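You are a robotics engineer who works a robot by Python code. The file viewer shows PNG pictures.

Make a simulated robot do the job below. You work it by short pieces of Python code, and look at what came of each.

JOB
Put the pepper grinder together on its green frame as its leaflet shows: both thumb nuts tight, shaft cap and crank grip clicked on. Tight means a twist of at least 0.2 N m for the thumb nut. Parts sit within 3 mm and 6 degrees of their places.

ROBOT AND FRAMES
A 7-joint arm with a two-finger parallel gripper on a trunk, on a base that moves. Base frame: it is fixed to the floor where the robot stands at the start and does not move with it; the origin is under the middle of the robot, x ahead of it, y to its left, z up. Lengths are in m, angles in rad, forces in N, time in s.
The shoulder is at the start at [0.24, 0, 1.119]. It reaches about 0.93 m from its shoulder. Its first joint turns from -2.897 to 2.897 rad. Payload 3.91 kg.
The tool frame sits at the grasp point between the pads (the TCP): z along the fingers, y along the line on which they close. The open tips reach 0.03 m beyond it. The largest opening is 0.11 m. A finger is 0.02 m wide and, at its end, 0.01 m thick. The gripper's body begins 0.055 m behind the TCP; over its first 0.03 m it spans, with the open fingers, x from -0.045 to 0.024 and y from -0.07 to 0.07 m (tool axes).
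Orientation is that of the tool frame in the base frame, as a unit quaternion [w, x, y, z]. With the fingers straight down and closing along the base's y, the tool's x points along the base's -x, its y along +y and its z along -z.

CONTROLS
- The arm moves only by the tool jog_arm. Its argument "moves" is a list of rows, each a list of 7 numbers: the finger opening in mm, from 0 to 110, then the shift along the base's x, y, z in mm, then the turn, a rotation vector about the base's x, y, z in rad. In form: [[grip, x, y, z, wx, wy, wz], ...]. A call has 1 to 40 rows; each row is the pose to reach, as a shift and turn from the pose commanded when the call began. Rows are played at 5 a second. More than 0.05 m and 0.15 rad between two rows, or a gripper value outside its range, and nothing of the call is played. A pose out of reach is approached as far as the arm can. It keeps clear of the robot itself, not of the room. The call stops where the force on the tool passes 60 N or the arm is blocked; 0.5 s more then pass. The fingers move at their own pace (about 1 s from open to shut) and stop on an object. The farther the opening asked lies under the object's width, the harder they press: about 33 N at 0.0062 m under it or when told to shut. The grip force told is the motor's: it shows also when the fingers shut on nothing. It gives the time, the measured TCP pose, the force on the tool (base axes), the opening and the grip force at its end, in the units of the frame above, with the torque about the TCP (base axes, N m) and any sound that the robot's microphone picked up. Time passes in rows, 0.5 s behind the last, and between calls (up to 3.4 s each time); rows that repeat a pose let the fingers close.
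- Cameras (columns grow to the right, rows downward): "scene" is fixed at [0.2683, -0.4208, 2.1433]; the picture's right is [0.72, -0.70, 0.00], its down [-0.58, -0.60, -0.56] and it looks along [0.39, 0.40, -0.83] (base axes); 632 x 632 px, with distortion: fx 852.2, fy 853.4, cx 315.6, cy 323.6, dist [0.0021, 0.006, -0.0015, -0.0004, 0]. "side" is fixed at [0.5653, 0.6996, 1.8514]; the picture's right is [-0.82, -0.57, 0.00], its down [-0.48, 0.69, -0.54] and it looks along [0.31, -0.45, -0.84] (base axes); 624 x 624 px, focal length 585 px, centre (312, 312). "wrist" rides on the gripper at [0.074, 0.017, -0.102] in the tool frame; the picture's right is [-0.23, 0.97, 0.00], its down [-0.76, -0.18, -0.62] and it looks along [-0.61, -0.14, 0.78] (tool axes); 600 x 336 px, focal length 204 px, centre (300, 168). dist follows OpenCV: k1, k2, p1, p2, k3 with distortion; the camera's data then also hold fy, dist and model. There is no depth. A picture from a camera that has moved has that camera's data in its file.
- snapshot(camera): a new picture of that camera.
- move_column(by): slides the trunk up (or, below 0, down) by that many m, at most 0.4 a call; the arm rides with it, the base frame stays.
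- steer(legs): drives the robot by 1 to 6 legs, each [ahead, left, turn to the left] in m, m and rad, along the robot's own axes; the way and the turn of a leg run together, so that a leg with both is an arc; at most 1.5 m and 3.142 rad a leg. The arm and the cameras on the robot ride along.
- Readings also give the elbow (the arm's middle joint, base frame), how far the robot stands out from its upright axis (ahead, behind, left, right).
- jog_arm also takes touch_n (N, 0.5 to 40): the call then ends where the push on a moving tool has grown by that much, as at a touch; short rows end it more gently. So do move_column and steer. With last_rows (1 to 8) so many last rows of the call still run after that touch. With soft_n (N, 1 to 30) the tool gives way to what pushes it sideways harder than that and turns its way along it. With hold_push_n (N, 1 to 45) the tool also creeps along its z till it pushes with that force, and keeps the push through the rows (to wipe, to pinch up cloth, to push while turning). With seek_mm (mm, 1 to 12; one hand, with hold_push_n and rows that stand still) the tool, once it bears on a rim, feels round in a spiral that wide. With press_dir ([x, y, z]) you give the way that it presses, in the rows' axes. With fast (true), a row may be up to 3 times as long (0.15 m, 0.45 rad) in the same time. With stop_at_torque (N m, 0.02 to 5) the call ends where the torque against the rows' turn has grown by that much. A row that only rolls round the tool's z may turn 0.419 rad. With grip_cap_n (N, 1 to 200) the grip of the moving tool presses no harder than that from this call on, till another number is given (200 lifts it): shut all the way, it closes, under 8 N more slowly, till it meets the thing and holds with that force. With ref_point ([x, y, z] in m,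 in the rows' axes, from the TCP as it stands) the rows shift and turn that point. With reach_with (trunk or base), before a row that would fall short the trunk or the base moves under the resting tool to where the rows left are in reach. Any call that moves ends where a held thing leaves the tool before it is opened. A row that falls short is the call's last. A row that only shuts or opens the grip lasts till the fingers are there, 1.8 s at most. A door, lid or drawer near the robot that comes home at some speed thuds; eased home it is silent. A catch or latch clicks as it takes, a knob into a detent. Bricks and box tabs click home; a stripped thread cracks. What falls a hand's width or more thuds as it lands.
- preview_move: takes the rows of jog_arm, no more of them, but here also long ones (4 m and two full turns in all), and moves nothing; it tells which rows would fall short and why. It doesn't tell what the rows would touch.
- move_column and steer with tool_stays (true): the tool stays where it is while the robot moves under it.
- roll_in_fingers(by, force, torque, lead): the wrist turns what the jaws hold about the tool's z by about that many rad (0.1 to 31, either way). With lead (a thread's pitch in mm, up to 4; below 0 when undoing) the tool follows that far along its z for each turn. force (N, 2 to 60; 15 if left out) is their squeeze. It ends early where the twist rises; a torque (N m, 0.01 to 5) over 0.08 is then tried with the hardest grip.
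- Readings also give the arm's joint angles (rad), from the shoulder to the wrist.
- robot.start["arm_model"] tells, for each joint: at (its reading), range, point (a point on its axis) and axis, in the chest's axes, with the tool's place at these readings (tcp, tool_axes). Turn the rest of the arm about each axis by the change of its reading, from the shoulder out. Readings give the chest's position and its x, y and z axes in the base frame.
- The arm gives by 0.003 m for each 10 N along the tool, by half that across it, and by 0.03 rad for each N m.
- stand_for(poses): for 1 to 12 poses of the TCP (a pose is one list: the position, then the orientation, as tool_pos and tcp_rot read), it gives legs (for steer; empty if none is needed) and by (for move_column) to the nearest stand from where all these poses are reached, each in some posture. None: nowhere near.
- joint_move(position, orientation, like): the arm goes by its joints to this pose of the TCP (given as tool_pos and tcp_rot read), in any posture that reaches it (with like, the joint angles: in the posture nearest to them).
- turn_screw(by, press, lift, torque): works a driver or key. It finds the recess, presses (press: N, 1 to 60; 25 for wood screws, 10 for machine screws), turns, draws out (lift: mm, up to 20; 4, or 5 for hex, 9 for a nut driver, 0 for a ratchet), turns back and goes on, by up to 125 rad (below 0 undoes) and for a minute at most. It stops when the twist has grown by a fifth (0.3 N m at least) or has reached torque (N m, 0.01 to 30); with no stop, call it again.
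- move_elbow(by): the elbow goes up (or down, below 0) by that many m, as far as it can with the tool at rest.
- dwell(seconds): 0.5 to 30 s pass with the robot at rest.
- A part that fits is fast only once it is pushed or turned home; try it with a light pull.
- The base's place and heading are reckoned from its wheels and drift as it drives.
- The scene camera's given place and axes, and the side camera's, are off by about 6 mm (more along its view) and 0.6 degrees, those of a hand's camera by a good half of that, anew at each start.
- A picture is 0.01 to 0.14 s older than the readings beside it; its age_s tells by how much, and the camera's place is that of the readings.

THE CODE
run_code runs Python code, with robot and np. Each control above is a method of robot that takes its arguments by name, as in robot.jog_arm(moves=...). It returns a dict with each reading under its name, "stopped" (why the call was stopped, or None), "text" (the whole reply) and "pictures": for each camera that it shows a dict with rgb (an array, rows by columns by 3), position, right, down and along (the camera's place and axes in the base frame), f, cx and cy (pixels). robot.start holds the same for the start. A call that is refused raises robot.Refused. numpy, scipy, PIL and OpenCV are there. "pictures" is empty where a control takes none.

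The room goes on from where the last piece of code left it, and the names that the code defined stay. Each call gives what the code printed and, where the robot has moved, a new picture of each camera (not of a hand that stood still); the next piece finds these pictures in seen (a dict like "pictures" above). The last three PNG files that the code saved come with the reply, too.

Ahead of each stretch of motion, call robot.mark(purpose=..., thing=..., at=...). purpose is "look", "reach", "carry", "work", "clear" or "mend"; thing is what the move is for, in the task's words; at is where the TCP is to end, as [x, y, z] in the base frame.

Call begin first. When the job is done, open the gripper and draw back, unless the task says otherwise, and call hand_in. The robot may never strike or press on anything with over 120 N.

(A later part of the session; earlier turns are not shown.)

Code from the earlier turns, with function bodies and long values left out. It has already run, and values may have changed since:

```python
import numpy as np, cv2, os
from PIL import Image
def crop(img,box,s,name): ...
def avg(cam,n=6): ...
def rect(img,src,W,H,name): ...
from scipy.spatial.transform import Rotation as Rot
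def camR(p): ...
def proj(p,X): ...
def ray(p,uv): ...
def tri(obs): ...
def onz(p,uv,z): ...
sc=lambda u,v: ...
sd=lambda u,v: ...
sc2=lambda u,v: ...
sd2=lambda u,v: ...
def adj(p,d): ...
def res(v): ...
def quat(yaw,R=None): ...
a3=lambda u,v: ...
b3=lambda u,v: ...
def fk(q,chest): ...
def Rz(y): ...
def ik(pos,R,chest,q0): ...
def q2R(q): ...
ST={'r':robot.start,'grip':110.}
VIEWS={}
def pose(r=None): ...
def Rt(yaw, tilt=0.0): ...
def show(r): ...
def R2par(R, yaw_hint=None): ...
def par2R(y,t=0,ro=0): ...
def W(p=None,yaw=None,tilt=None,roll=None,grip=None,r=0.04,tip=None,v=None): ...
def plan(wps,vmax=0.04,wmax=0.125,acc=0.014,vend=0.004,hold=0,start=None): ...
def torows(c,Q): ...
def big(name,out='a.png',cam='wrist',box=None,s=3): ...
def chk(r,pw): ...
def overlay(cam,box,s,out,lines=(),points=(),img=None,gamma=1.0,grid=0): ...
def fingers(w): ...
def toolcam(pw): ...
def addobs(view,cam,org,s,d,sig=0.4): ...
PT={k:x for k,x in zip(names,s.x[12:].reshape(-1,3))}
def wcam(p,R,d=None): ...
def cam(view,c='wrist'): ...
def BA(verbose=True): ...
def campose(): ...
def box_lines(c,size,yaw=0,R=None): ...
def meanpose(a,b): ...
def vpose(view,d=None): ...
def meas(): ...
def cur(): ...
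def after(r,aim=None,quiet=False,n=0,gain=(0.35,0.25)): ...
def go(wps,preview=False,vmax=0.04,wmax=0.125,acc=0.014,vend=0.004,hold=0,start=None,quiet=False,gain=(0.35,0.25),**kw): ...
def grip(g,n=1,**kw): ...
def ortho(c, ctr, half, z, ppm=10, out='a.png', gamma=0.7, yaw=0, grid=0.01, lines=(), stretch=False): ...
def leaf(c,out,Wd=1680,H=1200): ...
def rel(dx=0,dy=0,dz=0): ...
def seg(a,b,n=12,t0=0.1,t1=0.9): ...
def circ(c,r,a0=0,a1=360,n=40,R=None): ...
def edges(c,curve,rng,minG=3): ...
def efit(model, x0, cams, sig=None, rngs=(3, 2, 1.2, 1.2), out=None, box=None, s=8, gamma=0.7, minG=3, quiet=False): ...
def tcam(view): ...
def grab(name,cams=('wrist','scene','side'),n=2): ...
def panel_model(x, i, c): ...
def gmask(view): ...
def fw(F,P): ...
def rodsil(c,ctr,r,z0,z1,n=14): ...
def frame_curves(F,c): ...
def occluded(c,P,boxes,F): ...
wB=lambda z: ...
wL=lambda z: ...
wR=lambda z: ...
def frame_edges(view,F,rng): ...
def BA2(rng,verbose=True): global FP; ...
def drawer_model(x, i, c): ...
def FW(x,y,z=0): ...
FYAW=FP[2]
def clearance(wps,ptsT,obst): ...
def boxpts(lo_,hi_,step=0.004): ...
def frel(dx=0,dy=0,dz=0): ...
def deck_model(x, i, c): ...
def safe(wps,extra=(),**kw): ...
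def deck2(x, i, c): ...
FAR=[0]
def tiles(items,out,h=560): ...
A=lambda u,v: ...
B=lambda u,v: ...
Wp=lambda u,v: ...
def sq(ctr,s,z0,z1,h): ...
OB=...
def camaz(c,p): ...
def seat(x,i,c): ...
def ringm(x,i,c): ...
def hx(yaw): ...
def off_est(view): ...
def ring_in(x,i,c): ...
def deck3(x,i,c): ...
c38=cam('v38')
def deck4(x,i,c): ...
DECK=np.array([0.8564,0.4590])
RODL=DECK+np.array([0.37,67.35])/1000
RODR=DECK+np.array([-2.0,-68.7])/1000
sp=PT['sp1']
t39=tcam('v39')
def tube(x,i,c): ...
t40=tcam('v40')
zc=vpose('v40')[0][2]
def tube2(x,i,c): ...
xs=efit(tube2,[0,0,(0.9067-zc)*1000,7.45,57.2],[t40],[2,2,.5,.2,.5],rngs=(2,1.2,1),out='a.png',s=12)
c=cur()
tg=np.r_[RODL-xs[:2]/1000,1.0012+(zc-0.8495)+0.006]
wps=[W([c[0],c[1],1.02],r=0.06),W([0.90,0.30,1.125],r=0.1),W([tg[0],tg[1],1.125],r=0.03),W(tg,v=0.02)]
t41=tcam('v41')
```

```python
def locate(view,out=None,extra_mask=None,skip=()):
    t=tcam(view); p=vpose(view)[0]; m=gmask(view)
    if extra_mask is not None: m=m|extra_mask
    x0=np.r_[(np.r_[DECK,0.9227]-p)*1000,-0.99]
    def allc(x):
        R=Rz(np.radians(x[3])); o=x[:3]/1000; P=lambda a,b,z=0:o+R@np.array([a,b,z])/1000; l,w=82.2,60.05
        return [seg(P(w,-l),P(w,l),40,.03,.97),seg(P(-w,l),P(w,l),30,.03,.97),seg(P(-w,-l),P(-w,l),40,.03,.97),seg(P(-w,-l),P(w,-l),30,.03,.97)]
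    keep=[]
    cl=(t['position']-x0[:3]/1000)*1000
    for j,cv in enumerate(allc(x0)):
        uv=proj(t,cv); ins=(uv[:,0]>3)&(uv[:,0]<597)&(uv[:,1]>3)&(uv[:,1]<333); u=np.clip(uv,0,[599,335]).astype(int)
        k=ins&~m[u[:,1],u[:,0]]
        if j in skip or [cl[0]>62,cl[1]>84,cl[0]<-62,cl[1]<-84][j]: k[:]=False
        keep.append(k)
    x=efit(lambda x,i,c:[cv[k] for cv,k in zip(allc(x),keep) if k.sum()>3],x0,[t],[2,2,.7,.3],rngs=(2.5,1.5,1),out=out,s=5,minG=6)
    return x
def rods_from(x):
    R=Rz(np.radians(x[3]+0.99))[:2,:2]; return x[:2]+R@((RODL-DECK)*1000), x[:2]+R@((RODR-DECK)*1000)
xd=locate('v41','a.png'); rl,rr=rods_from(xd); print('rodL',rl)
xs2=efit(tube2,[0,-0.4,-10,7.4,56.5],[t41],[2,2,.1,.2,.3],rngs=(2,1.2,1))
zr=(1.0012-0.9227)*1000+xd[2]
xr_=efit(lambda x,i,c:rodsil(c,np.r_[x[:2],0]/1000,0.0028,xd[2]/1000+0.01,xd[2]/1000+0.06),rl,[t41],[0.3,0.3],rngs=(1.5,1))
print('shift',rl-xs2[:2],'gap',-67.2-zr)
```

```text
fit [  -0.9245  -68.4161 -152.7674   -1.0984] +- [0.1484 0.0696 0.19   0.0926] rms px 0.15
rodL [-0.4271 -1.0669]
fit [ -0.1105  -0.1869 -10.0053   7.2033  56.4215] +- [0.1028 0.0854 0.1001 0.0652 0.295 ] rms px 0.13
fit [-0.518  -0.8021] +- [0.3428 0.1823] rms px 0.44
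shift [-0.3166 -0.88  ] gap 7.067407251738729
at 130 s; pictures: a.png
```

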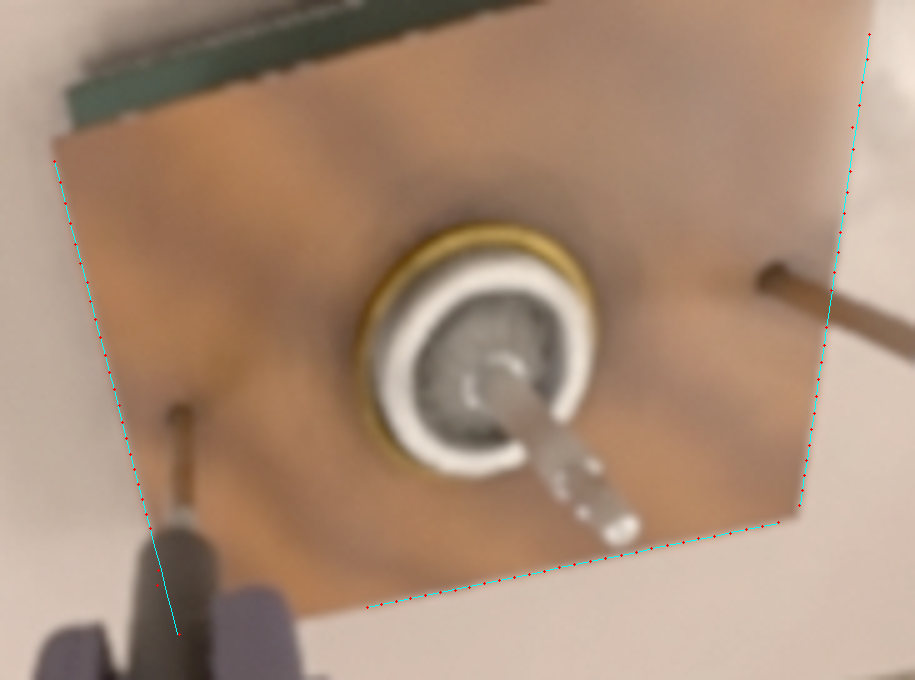

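```python
go([W(rel(-0.35,-0.72,-2),r=0.001),W(rel(-0.35,-0.72,-89))],vmax=0.005,vend=0.003,touch_n=4)
v=grab('v42')
```

```text
t 133.9 stop stopped in row 18: the force on the tool changed by as much as was asked; the commanded pose now lies on the row's line, as far along as the tool got | tcp [0.8556 0.5266 0.9918] tip [0.8557 0.5265 0.9618] yaw 179.08 z [ 0.002 -0.002 -1.   ] 
   F [0.4, 0.5, 0.7] T [0.02, 0.0, 0.04] w 0.0149 gf 32.8 q [-1.681, 1.726, 1.513, 1.658, 1.408, 1.613, 0.026]
    ["joints allow a turn about the tool's z of: [2.967, -2.967]", "stopped in row 18: the force on the tool changed by as much as was asked; the commanded pose now lies on the row's line, as far along as the tool got"]
    meas [  0.8561   0.5264   0.9915 179.1381   0.1275  -0.0623] err mm [-0.27  0.28  6.24] deg [-0.01  0.1   0.02] rd-m [-0.5  0.2  0.3] 18 rows
at 134 s; pictures: scene, wrist, side
```

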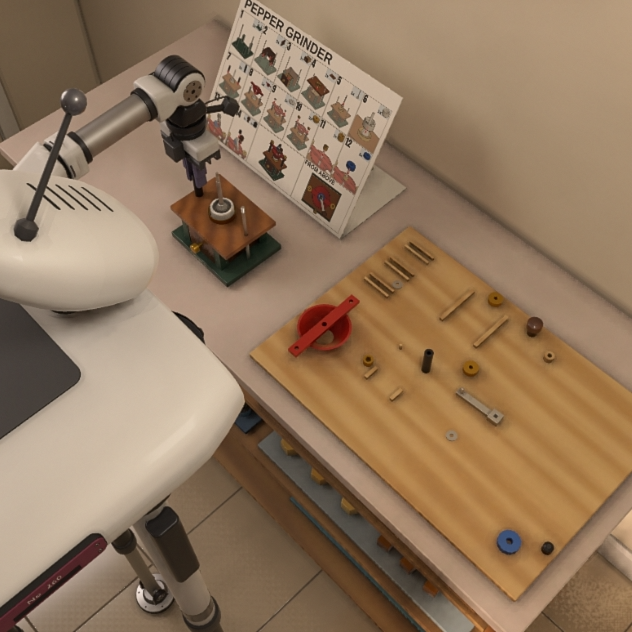

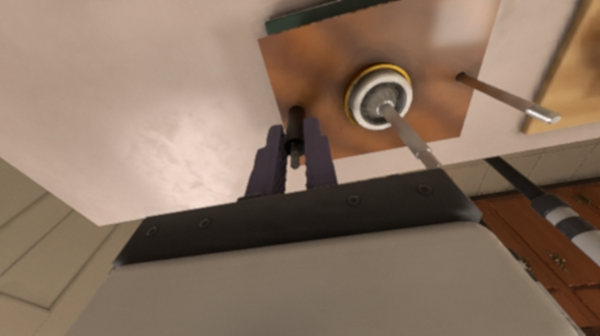

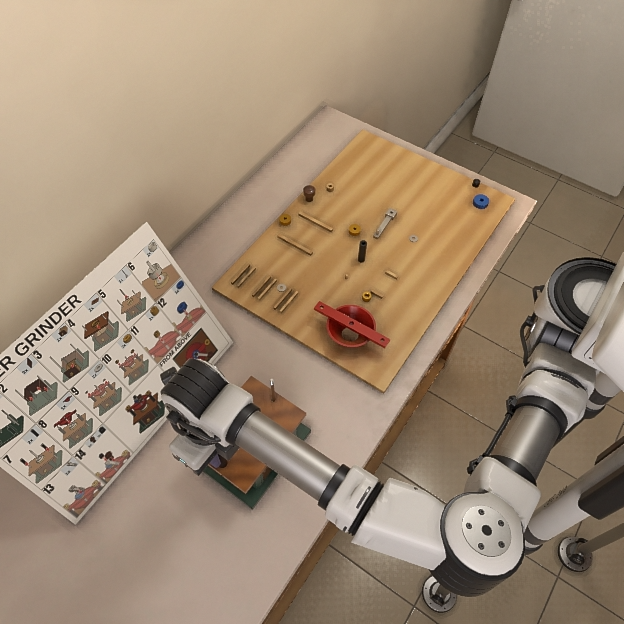

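```python
robot.mark(purpose='clear',thing='first spacer',at=[0.856,0.526,1.09])
grip(26); v=grab('v43')
sp=PT['sp2']; c=cur()
robot.mark(purpose='reach',thing='second spacer',at=[sp[0],sp[1],0.917])
wps=[W([c[0],c[1],1.10],r=0.03),W([0.89,0.28,1.10],r=0.1,grip=28),W([sp[0],sp[1],1.01],yaw=179,tilt=0,roll=0,r=0.04),W([sp[0],sp[1],0.917],v=0.022)]
HAND=boxpts([-0.01,-0.03,-0.055],[0.01,0.03,0.033]).tolist()+boxpts([-0.045,-0.07,-0.09],[0.024,0.07,-0.055],0.006).tolist()
clearance(wps,HAND,{k:OB[k] for k in('shaft','rodR','hopper')})
safe(wps,vmax=0.042); print(ST['r']['elbow'])
v=grab('v44'); t44=tcam('v44'); zc=vpose('v44')[0][2]
xs=efit(tube,[0,0,(0.9067-zc)*1000,7.4,3.4],[t44],[2,2,.5,.3,.7],rngs=(3,2,1.2,1))
I1=overlay(cam('v42'),(265,90,330,180),9,None,gamma=0.7);I2=overlay(cam('v43'),(265,90,330,180),9,None,gamma=0.7)
Image.fromarray(np.hstack([np.array(I1),np.array(I2)])).save('a.png')
```

```text
t 134.7 stop None | tcp [0.8556 0.5266 0.9918] tip [0.8557 0.5265 0.9618] yaw 179.08 z [ 0.002 -0.002 -1.   ] 
   F [-0.1, 0.0, 0.3] T [-0.01, 0.0, -0.03] w 0.0258 gf 0.1 q [-1.681, 1.726, 1.513, 1.658, 1.408, 1.613, 0.026]
    ['mean force: [-0.08, 0.19, 0.26]', "joints allow a turn about the tool's z of: [2.967, -2.967]"]
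    meas [  0.8561   0.5264   0.9915 179.1371   0.1095  -0.0753] err mm [ 0.02  0.03 -0.03] deg [-0.   -0.02 -0.01] rd-m [-0.5  0.2  0.3] 0 rows
{'shaft': np.float64(24.3), 'rodR': np.float64(66.1), 'hopper': np.float64(94.9)}
t 139.4 stop None | tcp [ 0.9187 -0.004   0.9185] tip [ 0.9188 -0.004   0.8885] yaw 178.97 z [ 0.004 -0.    -1.   ] 
   F [0.1, -0.4, 0.2] T [-0.02, 0.01, 0.01] w 0.0279 gf 0.1 q [-0.695, 1.791, 1.7, 2.039, 1.435, 1.358, -1.3]
    ["joints allow a turn about the tool's z of: [4.189, -1.745]"]
    meas [  0.9184  -0.0043   0.9174 178.9384   0.3157   0.0168] err mm [0.05 0.75 0.45] deg [-0.06  0.32  0.02] rd-m [0.3 0.3 1.1] 21 rows
[0.7937, 0.3284, 1.1932]
fit [ -0.4169  -0.5272 -10.72     7.4886   3.4896] +- [0.3197 0.0992 0.4941 0.0513 0.0887] rms px 0.19
at 139 s; pictures: scene, wrist, side, a.png
```

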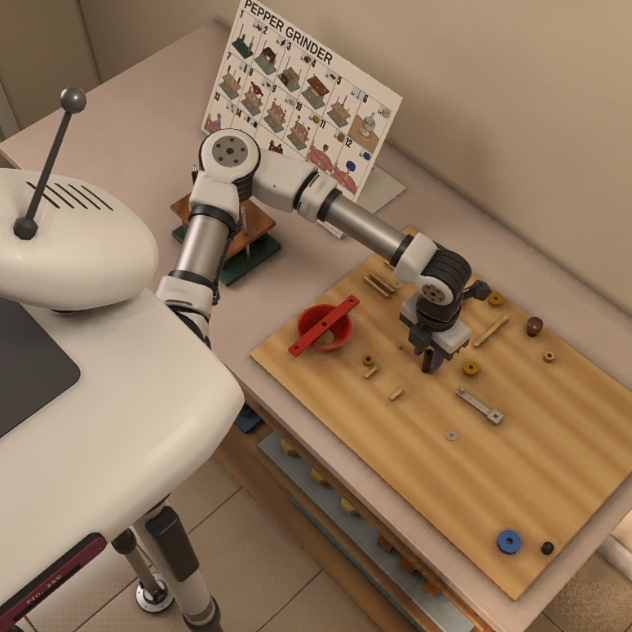

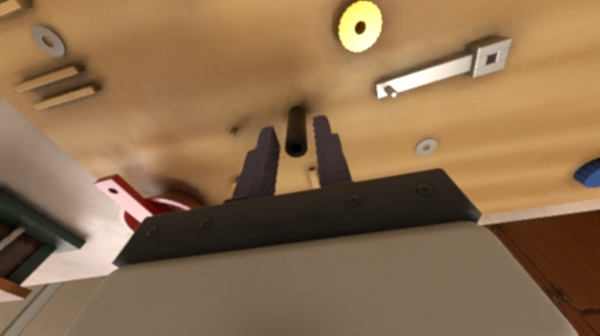

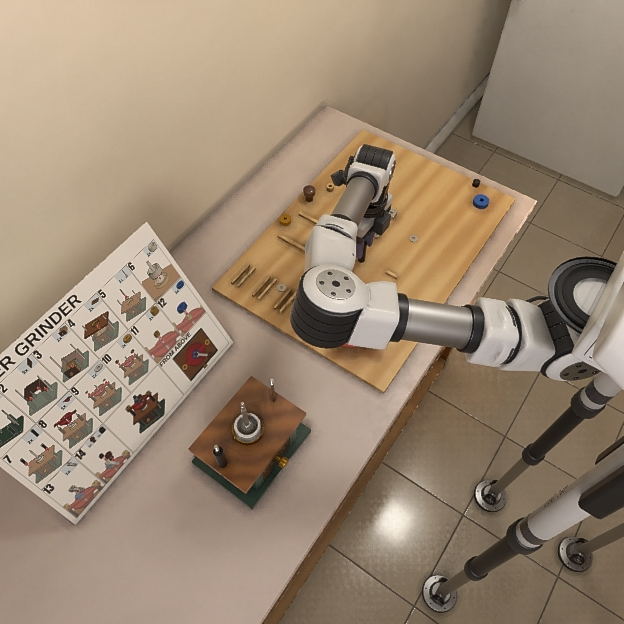

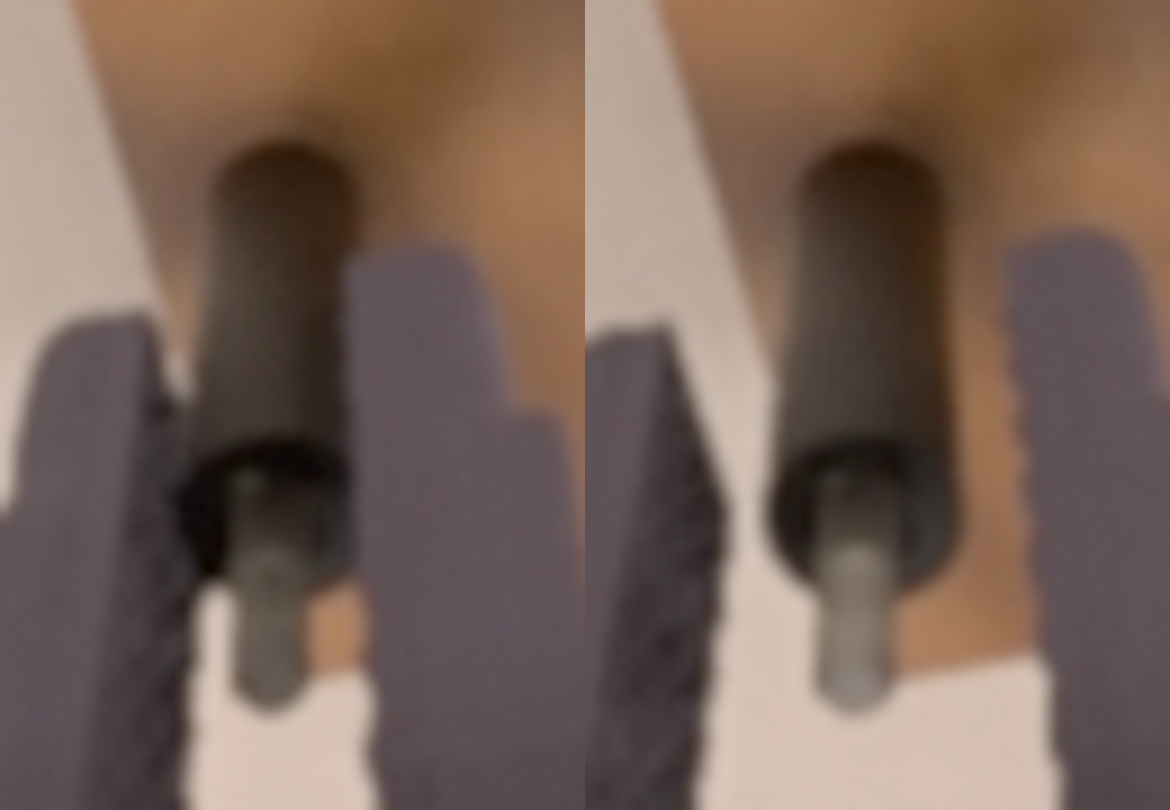

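```python
go([W(rel(-0.3,-0.5,0),grip=20)],vmax=0.005,quiet=True)
grip(0)
v=grab('v45'); zc=vpose('v45')[0][2]
c=cur(); tg=np.r_[RODR,1.0012+0.0665+0.006]
robot.mark(purpose='carry',thing='second spacer',at=[tg[0],tg[1],0.992])
wps=[W([c[0],c[1],1.02],r=0.06),W([0.89,0.22,1.105],r=0.1),W([tg[0],tg[1],1.11],r=0.025),W(tg,v=0.02)]
clearance(wps,HAND+boxpts([-0.008,-0.008,0.0],[0.008,0.008,0.068]).tolist(),{k:OB[k] for k in('shaft','rodR','hopper')})
safe(wps,vmax=0.04)
v=grab('v46'); t46=tcam('v46')
xd=locate('v46','a.png'); rl,rr=rods_from(xd); print('rodR',rr)
xs2=efit(tube2,[0,-0.2,-10.5,7.3,56.4],[t46],[2,2,.3,.2,.3],rngs=(2,1.2,1),out='b.png',s=12)
xr_=efit(lambda x,i,c:rodsil(c,np.r_[x[:2],0]/1000,0.0028,xd[2]/1000+0.01,xd[2]/1000+0.06),rr,[t46],[0.3,0.3],rngs=(1.5,1))
print('shift',rr-xs2[:2],xr_-xs2[:2])
```

```text
t 141.0 stop None | tcp [ 0.9196 -0.0046  0.9169] tip [ 0.9197 -0.0046  0.8869] yaw 178.97 z [ 0.004 -0.    -1.   ] 
   F [0.1, -0.3, 0.3] T [0.01, 0.01, 0.0] w 0.0145 gf 32.1 q [-0.693, 1.791, 1.7, 2.039, 1.435, 1.358, -1.302]
    ['mean force: [0.08, -0.01, -0.28]', "joints allow a turn about the tool's z of: [4.189, -1.745]"]
    meas [  0.919   -0.0056   0.9168 178.9615   0.2566   0.0414] err mm [ 0.57 -0.18 -0.25] deg [-0.02  0.13  0.03] rd-m [0.6 1.  0.1] 0 rows
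{'shaft': np.float64(34.8), 'rodR': np.float64(4.7), 'hopper': np.float64(95.3)}
t 144.7 stop None | tcp [0.8551 0.3904 1.0732] tip [0.855  0.3904 1.0432] yaw 178.85 z [-0.002  0.    -1.   ] 
   F [0.0, 0.0, -1.8] T [0.03, 0.02, -0.02] w 0.0145 gf 32.9 q [-1.639, 1.801, 1.299, 1.929, 1.255, 1.74, -0.332]
    ["joints allow a turn about the tool's z of: [3.316, -1.396]"]
    meas [  0.8545   0.3901   1.0737 178.8583  -0.1837  -0.0248] err mm [ 0.06 -0.21  0.01] deg [-0.12 -0.34 -0.05] rd-m [ 0.6  0.3 -0.5] 16 rows
fit [   2.9043   68.877  -151.0569   -0.7886] +- [0.3765 0.4687 0.6813 0.136 ] rms px 0.08
rodR [1.1457 0.1704]
fit [ -0.6405   0.104  -10.5109   7.1845  56.3831] +- [0.1846 0.0958 0.2925 0.0715 0.2749] rms px 0.15
fit [1.0877 0.784 ] +- [0.3163 0.1798] rms px 0.63
shift [1.7862 0.0664] [1.7281 0.68  ]
at 145 s; pictures: scene, wrist, side, a.png, b.png
```

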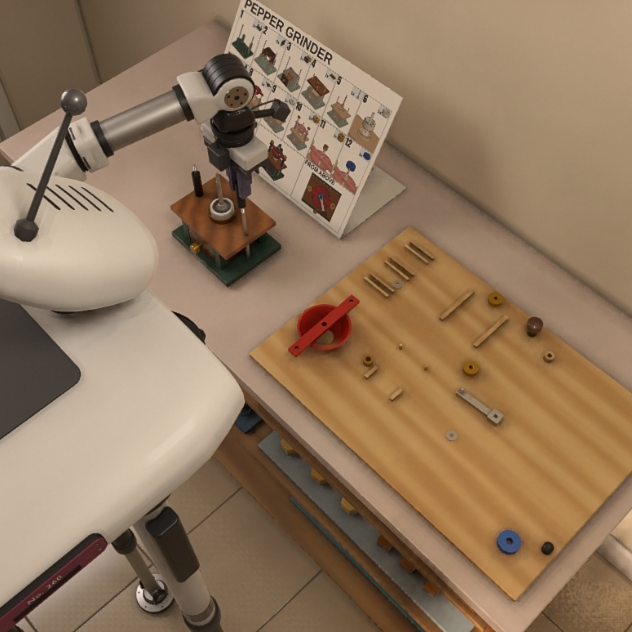

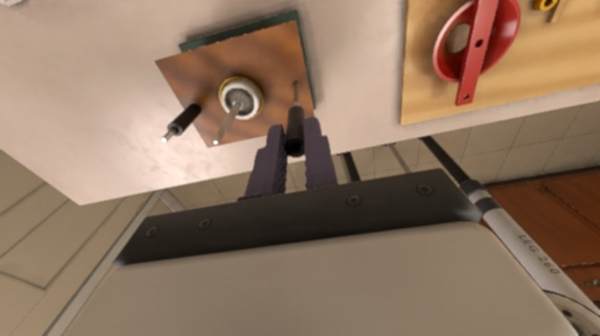

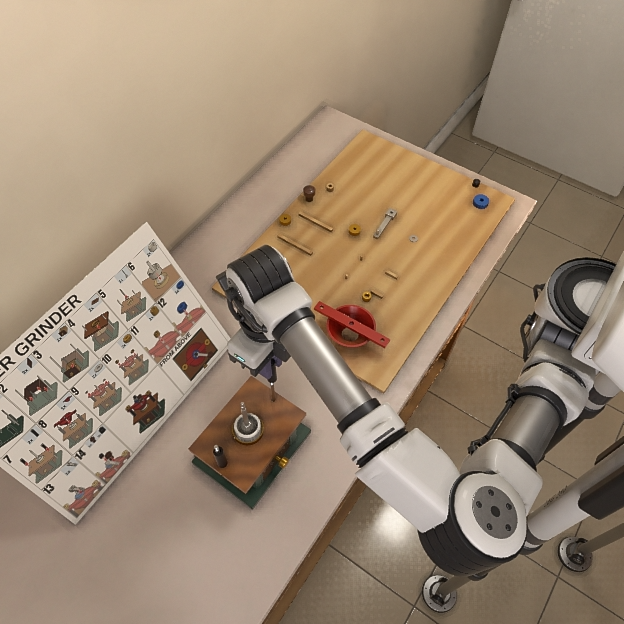

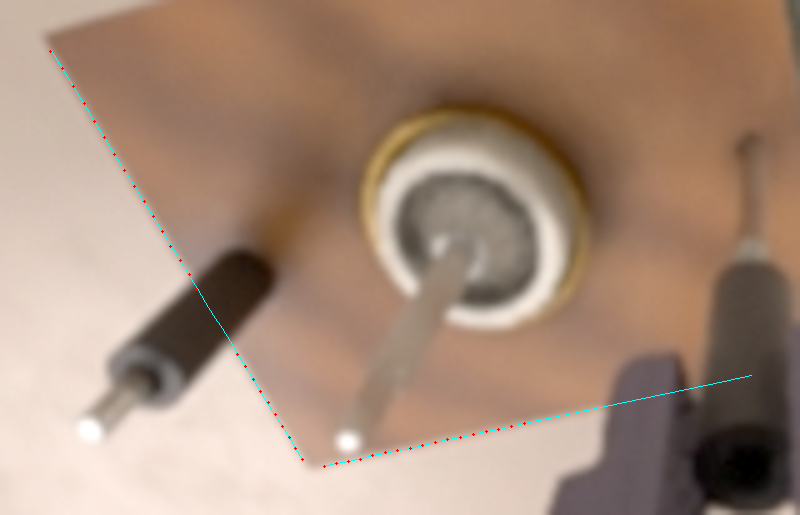

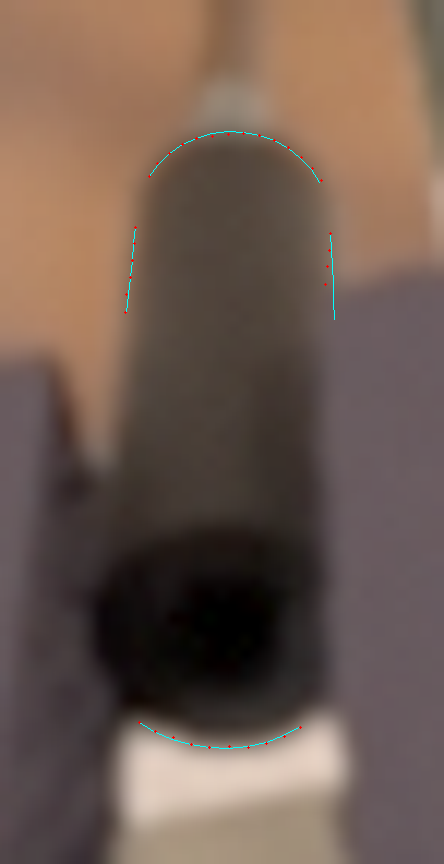

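```python
def locate(view,out=None,extra_mask=None,skip=(),tips=(),Rm=True):
    t=tcam(view); p=vpose(view)[0]; m=gmask(view)
    if extra_mask is not None: m=m|extra_mask
    x0=np.r_[(np.r_[DECK,0.9227]-p)*1000,-0.99]
    cl=(t['position']-x0[:3]/1000)*1000; outs=[cl[0]-60,cl[1]-82,-60-cl[0],-82-cl[1]]
    def allc(x):
        R=Rz(np.radians(x[3])); o=x[:3]/1000; P=lambda a,b,z=0:o+R@np.array([a,b,z])/1000; l,w=82.2,60.05
        z=[-5 if 0<a<25 else 0 for a in outs]
        return [seg(P(w,-l,z[0]),P(w,l,z[0]),40,.03,.97),seg(P(-w,l,z[1]),P(w,l,z[1]),30,.03,.97),seg(P(-w,-l,z[2]),P(-w,l,z[2]),40,.03,.97),seg(P(-w,-l,z[3]),P(w,-l,z[3]),30,.03,.97)]
    def tipc(x):
        rl,rr=rods_from(x); z=x[2]+78.4
        return [circ(np.r_[{'L':rl,'R':rr}[k],z]/1000,0.0021,n=16) for k in tips]
    keep=[]
    for j,cv in enumerate(allc(x0)):
        uv=proj(t,cv); ins=(uv[:,0]>3)&(uv[:,0]<597)&(uv[:,1]>3)&(uv[:,1]<333); u=np.clip(uv,0,[599,335]).astype(int)
        k=ins&~m[u[:,1],u[:,0]]
        if j in skip or outs[j]>25: k[:]=False
        keep.append(k)
    return efit(lambda x,i,c:[cv[k] for cv,k in zip(allc(x),keep) if k.sum()>3]+tipc(x),x0,[t],[2,2,1,.3],rngs=(2.5,1.5,1),out=out,s=5,minG=6)
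xd=locate('v46','a.png',tips='L'); print(rods_from(xd)[1]-xs2[:2])
xd1=locate('v41',tips='R'); print(rods_from(xd1)[0]-[-0.11,-0.19])
I1=overlay(t41,(280,70,315,125),16,None,gamma=0.7);I2=overlay(t46,(280,70,315,125),16,None,gamma=0.7)
Image.fromarray(np.hstack([np.array(I1),np.array(I2)])).save('b.png')
print(VIEWS['v41']['est'],VIEWS['v46']['est'])
```

```text
fit [   2.7855   68.5895 -150.7433   -0.7926] +- [0.0796 0.0876 0.159  0.0738] rms px 0.29
[ 1.6627 -0.221 ]
fit [  -0.6412  -68.3753 -152.5362   -1.1626] +- [0.0773 0.0662 0.1414 0.0671] rms px 0.21
[ 0.0416 -0.8367]
[  0.8567   0.5269   1.0743 179.1505   0.0301  -0.0787   0.    ] [  0.8544   0.3902   1.0737 178.9455   0.0713   0.0094   0.    ]
at 145 s; pictures: a.png, b.png
```

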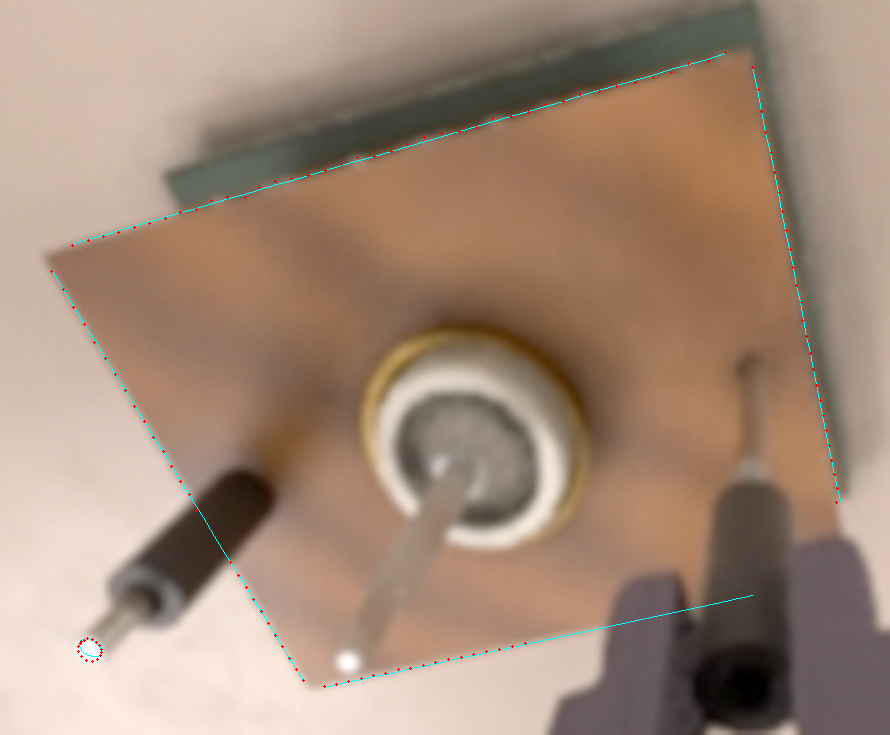

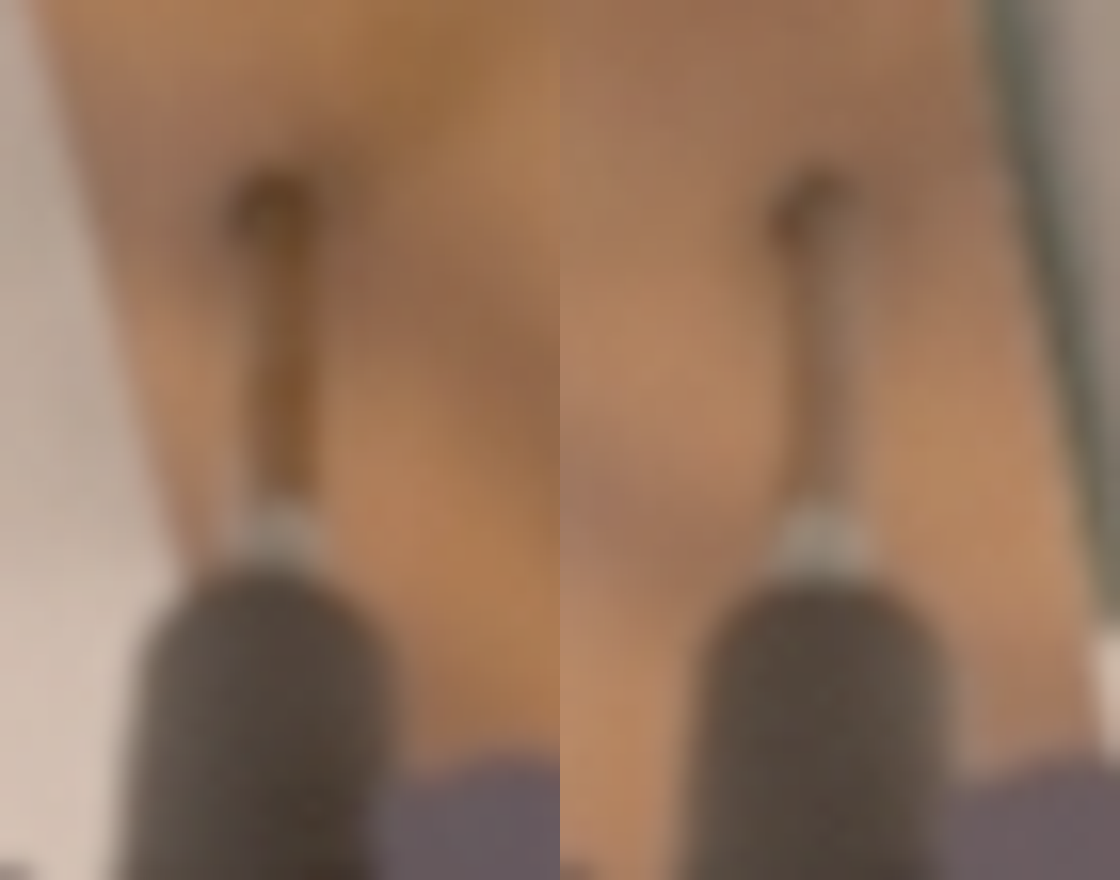

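```python
go([W(rel(1.25,-0.15,-1.5),r=0.001),W(rel(1.25,-0.15,-87))],vmax=0.005,vend=0.003,touch_n=4)
v=grab('v47')
```

```text
t 149.0 stop stopped in row 18: the force on the tool changed by as much as was asked; the commanded pose now lies on the row's line, as far along as the tool got | tcp [0.8553 0.3897 0.9904] tip [0.8552 0.3897 0.9604] yaw 178.97 z [-0.002  0.    -1.   ] 
   F [0.6, 0.7, 1.4] T [0.02, 0.04, -0.01] w 0.0145 gf 32.3 q [-1.648, 1.705, 1.445, 2.004, 1.395, 1.632, -0.353]
    ["joints allow a turn about the tool's z of: [3.316, -2.618]", "stopped in row 18: the force on the tool changed by as much as was asked; the commanded pose now lies on the row's line, as far along as the tool got"]
    meas [  0.8551   0.3894   0.9911 178.9453  -0.1779  -0.0182] err mm [-0.56 -0.66  4.35] deg [-0.   -0.25 -0.03] rd-m [ 0.2  0.3 -0.7] 18 rows
at 149 s; pictures: scene, wrist, side
```

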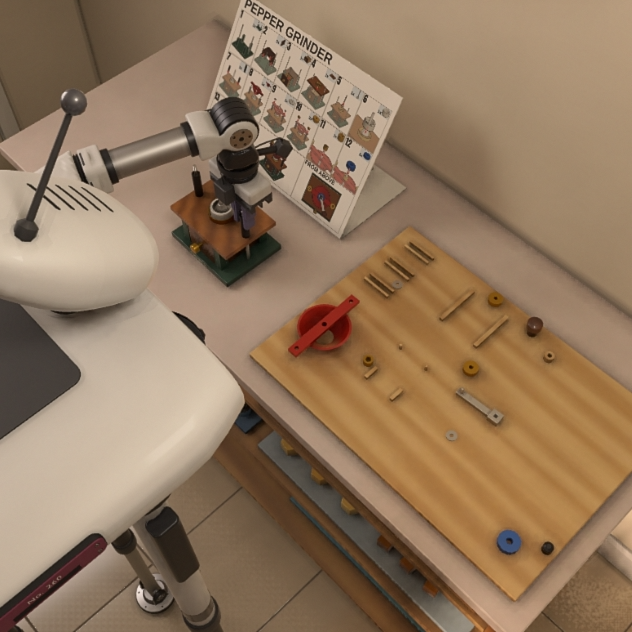

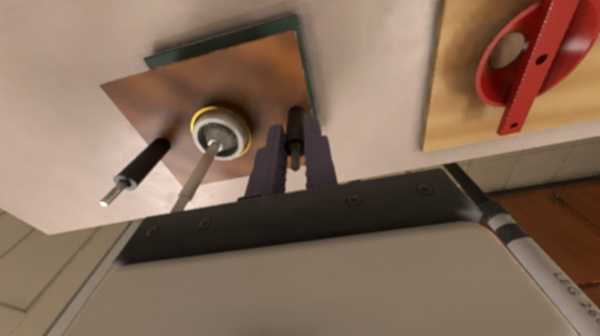

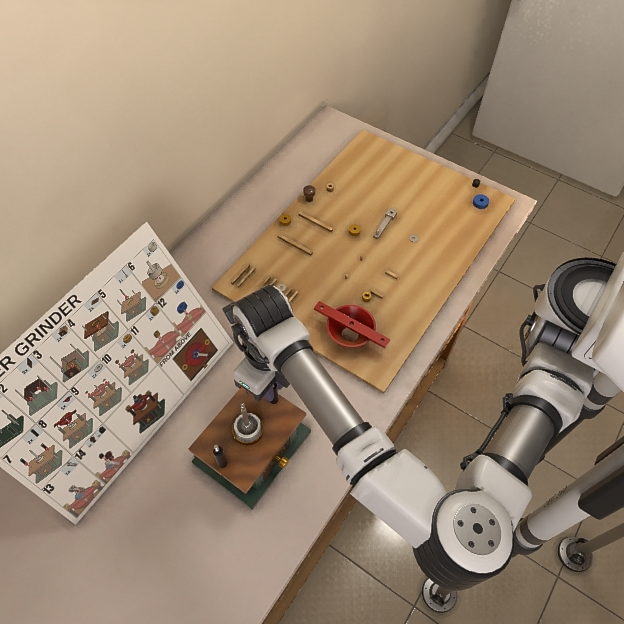

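```python
robot.mark(purpose='clear',thing='second spacer',at=[0.855,0.389,1.06])
grip(26); v=grab('v48')
hp=PT['hopc']; c=cur()
robot.mark(purpose='reach',thing='red hopper',at=[hp[0],hp[1],0.9115])
wps=[W([c[0],c[1],1.075],r=0.03),W([hp[0],hp[1]+0.02,1.06],r=0.08,yaw=181.8,tilt=0,roll=0,grip=34),W([hp[0],hp[1],0.99],r=0.03),W([hp[0],hp[1],0.935],v=0.022)]
clearance(wps,HAND,{k:OB[k] for k in('shaft','hopper')})
safe(wps,vmax=0.04); print(ST['r']['elbow'])
v=grab('v49'); t49=tcam('v49'); zc=vpose('v49')[0][2]
def bridge(x,i,c):
    # centre, ztop, yaw, pitch, half length, half width, hole r, centre hole r
    R=Rz(np.radians(x[3]))@Rot.from_rotvec([0,np.radians(x[4]),0]).as_matrix(); o=x[:3]/1000; P=lambda a,b,z=0:o+R@np.array([a,b,z])/1000; l,w=x[5],x[6]
    L=[circ(P(68,0),x[7]/1000,n=24,R=R),seg(P(l,-w),P(l,w),8,.15,.85),seg(P(25,w),P(l,w),16),seg(P(25,-w),P(l,-w),16)]
    if FAR[i]>=1: L.append(circ(P(0,0),x[8]/1000,n=24,R=R))
    if FAR[i]>=2: L.append(circ(P(-68,0),x[7]/1000,n=16,R=R))
    return L
FAR=[2]
xb=efit(bridge,[0,0,(0.891-zc)*1000,1.8,0,80,10,3.6,4.6],[t49],[2,2,1,1,.05,2,1,.5,.5],rngs=(3,2,1.2,1),out='a.png',s=8)
```

```text
t 149.5 stop None | tcp [0.8554 0.3897 0.9904] tip [0.8553 0.3897 0.9604] yaw 178.97 z [-0.002  0.    -1.   ] 
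   F [0.4, 0.5, 0.7] T [0.0, 0.01, -0.01] w 0.026 gf 0.1 q [-1.648, 1.705, 1.445, 2.004, 1.395, 1.632, -0.353]
    ['mean force: [0.0, 0.41, 0.0]', "joints allow a turn about the tool's z of: [3.316, -2.618]"]
    meas [  0.8552   0.3894   0.991  178.9451  -0.1919  -0.0232] err mm [ 0.08 -0.01 -0.03] deg [-0.   -0.01 -0.  ] rd-m [ 0.2  0.3 -0.6] 0 rows
{'shaft': np.float64(23.7), 'hopper': np.float64(11.0)}
t 152.4 stop None | tcp [0.8374 0.1668 0.9357] tip [0.8375 0.1669 0.9057] yaw -178.40 z [ 0.002  0.002 -1.   ] 
   F [0.4, 0.2, -0.6] T [-0.02, -0.01, 0.03] w 0.0338 gf 0.0 q [-1.295, 1.813, 1.59, 2.361, 1.417, 1.389, -1.079]
    ["joints allow a turn about the tool's z of: [4.014, -1.92]"]
    meas [  0.8376   0.1666   0.9356 181.5931   0.1249   0.1224] err mm [-0.1   0.56  0.63] deg [-0.21  0.12  0.12] rd-m [-0.2  0.2  0.1] 13 rows
[0.629, 0.4556, 1.2007]
fit [ -1.0669  -1.1732 -42.3627   2.0107   0.0128  79.8428  10.2112   3.9216   3.6993] +- [0.0782 0.1059 0.2857 0.1199 0.0549 0.1084 0.0876 0.0575 0.0852] rms px 0.61
at 152 s; pictures: scene, wrist, side, a.png
```

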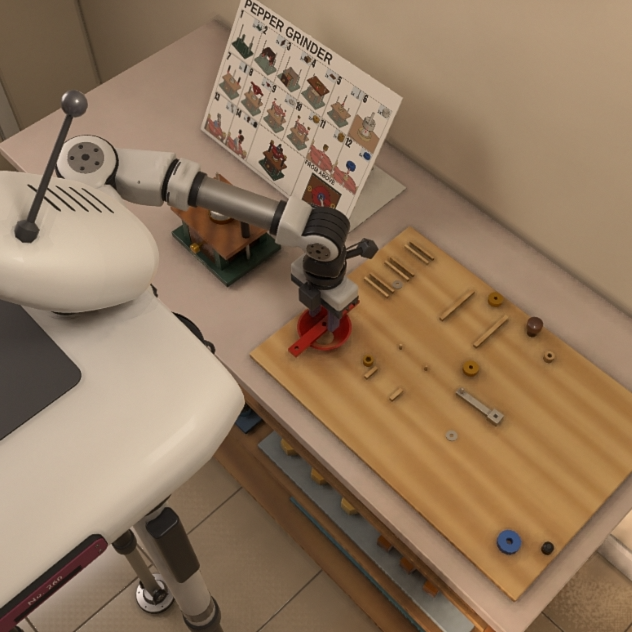

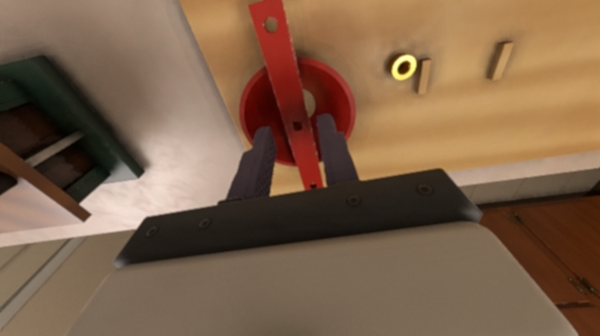

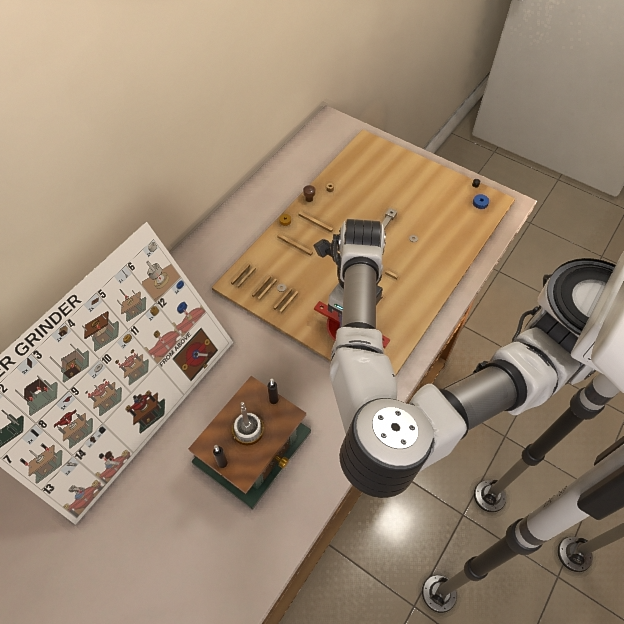

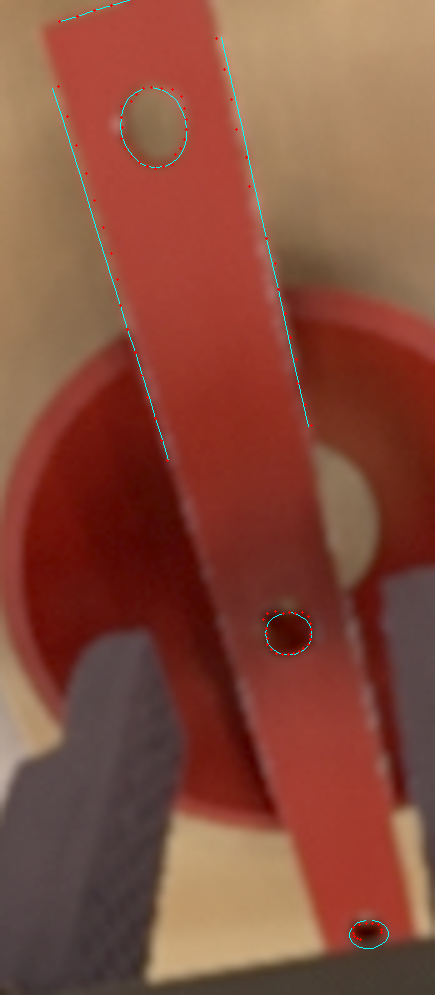

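```python
p=rel(-1.0,-1.1,0); p[2]=0.9115
go([W(p,yaw=181.9,tilt=0,roll=0,grip=28)],vmax=0.012)
grip(0)
v=grab('v50'); t50=tcam('v50'); zc=vpose('v50')[0][2]
FAR=[0]
xb=efit(bridge,[0,0,(0.8915-zc)*1000,1.9,0,80,10,3.8,4.6],[t50],[2,2,1,1,.05,.5,.2,.3,.5],rngs=(3,2,1.2,1),out='a.png',s=8)
print(cur())
```

```text
t 153.4 stop None | tcp [0.8366 0.1653 0.9111] tip [0.8367 0.1654 0.8811] yaw -177.94 z [ 0.0039  0.0041 -1.    ] 
   F [0.6, 0.4, 0.9] T [-0.04, 0.03, -0.01] w 0.0278 gf 0.0 q [-1.281, 1.789, 1.658, 2.368, 1.484, 1.358, -1.107]
    ["joints allow a turn about the tool's z of: [4.014, -1.92]"]
    meas [  0.8367   0.1655   0.9106 182.0025   0.2351   0.2534] err mm [ 0.07  0.37 -0.86] deg [0.1  0.24 0.25] rd-m [-0.1 -0.2  0.5] 3 rows
t 154.1 stop None | tcp [0.8365 0.1652 0.911 ] tip [0.8366 0.1653 0.881 ] yaw -177.94 z [ 0.0039  0.0041 -1.    ] 
   F [-0.4, -0.1, -0.4] T [0.0, -0.04, -0.01] w 0.0199 gf 33.0 q [-1.281, 1.787, 1.658, 2.368, 1.484, 1.356, -1.107]
    ['mean force: [0.19, 0.13, -0.05]', "joints allow a turn about the tool's z of: [4.014, -1.92]"]
    meas [  0.8366   0.1655   0.9106 181.9994   0.2455   0.2394] err mm [-0.08  0.17 -0.63] deg [0.07 0.19 0.18] rd-m [-0.1 -0.3  0.4] 0 rows
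fit [ -0.1078   0.5888 -19.1552   1.3158   0.001   79.9315   9.9426   3.8881   4.6   ] +- [0.0651 0.2563 0.9351 0.1941 0.05   0.1447 0.0916 0.049  0.5   ] rms px 0.34
[  0.8367   0.1654   0.911  181.9441   0.1054   0.1074   0.    ]
at 154 s; pictures: scene, wrist, side, a.png
```

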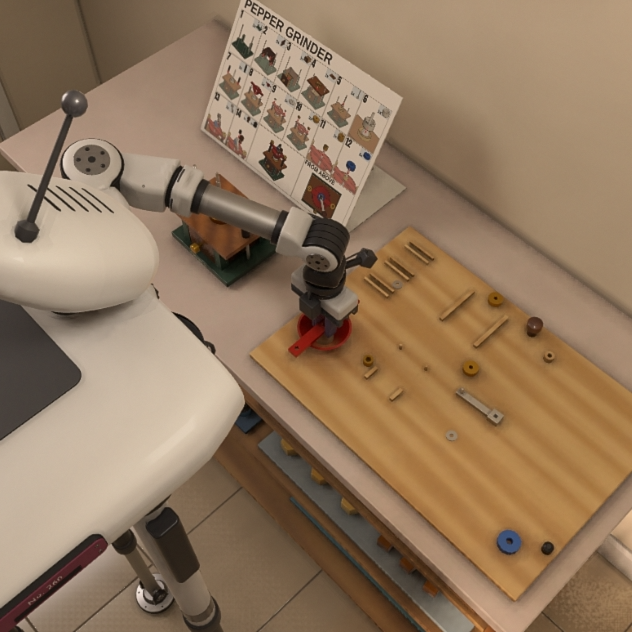

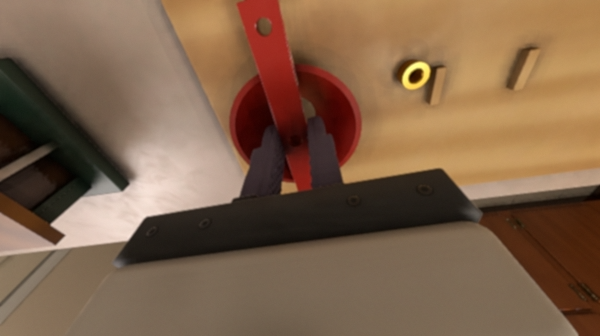

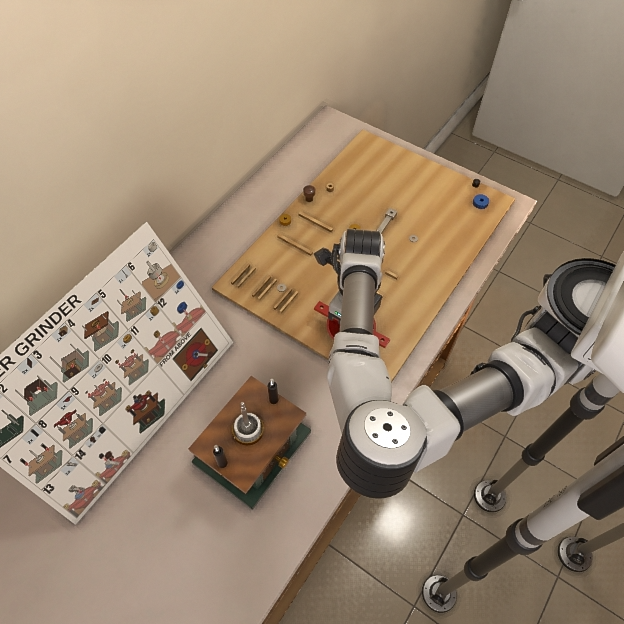

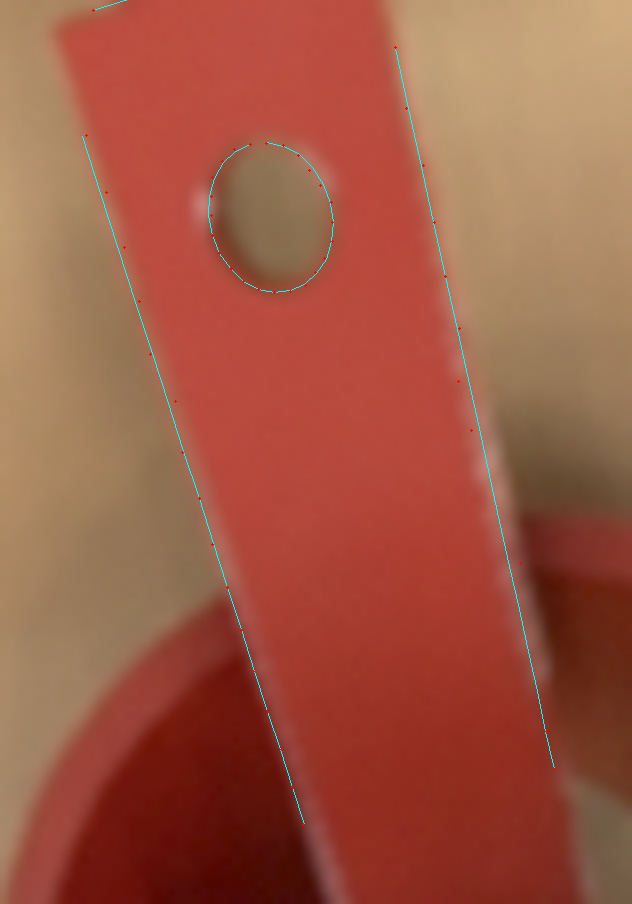

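```python
MID=(RODL+RODR)/2+[0.0002,0.0001]; c=cur()
robot.mark(purpose='carry',thing='red hopper',at=[MID[0],MID[1],1.005])
wps=[W([c[0],c[1],1.06],r=0.07),W([0.845,0.28,1.135],yaw=130,r=0.07),W([*MID,1.125],yaw=89.05,r=0.02),W([*MID,1.0625],v=0.018)]
HOP=boxpts([-0.08,-0.01,0.019],[0.08,0.01,0.026]).tolist()+circ([0,0,0.026],0.046).tolist()+circ([0,0,0.044],0.034).tolist()+circ([0,0,0.062],0.02).tolist()
clearance(wps,HOP,{k:OB[k] for k in('shaft','rodR','rodL')})
safe(wps,vmax=0.035)
v=grab('v51',n=3); t51=tcam('v51')
overlay(t51,(180,0,420,200),6,'b.png',gamma=0.8)
```

```text
{'shaft': np.float64(4.5), 'rodR': np.float64(35.6), 'rodL': np.float64(35.3)}
t 158.7 stop None | tcp [0.8556 0.4584 1.062 ] tip [0.8556 0.4585 1.032 ] yaw 89.03 z [ 0.      0.0028 -1.    ] 
   F [-0.7, 0.6, -1.7] T [-0.04, 0.05, 0.03] w 0.0199 gf 33.1 q [-1.679, 1.824, 1.382, 1.787, 1.283, 1.695, 1.438]
    ["joints allow a turn about the tool's z of: [1.571, -1.396]"]
    meas [ 0.8562  0.4585  1.0622 88.8916 -0.0871  0.0106] err mm [ 0.44  0.09 -0.29] deg [-0.16 -0.19 -0.1 ] rd-m [-0.6 -0.1 -0.2] 21 rows
at 159 s; pictures: scene, wrist, side, b.png
```

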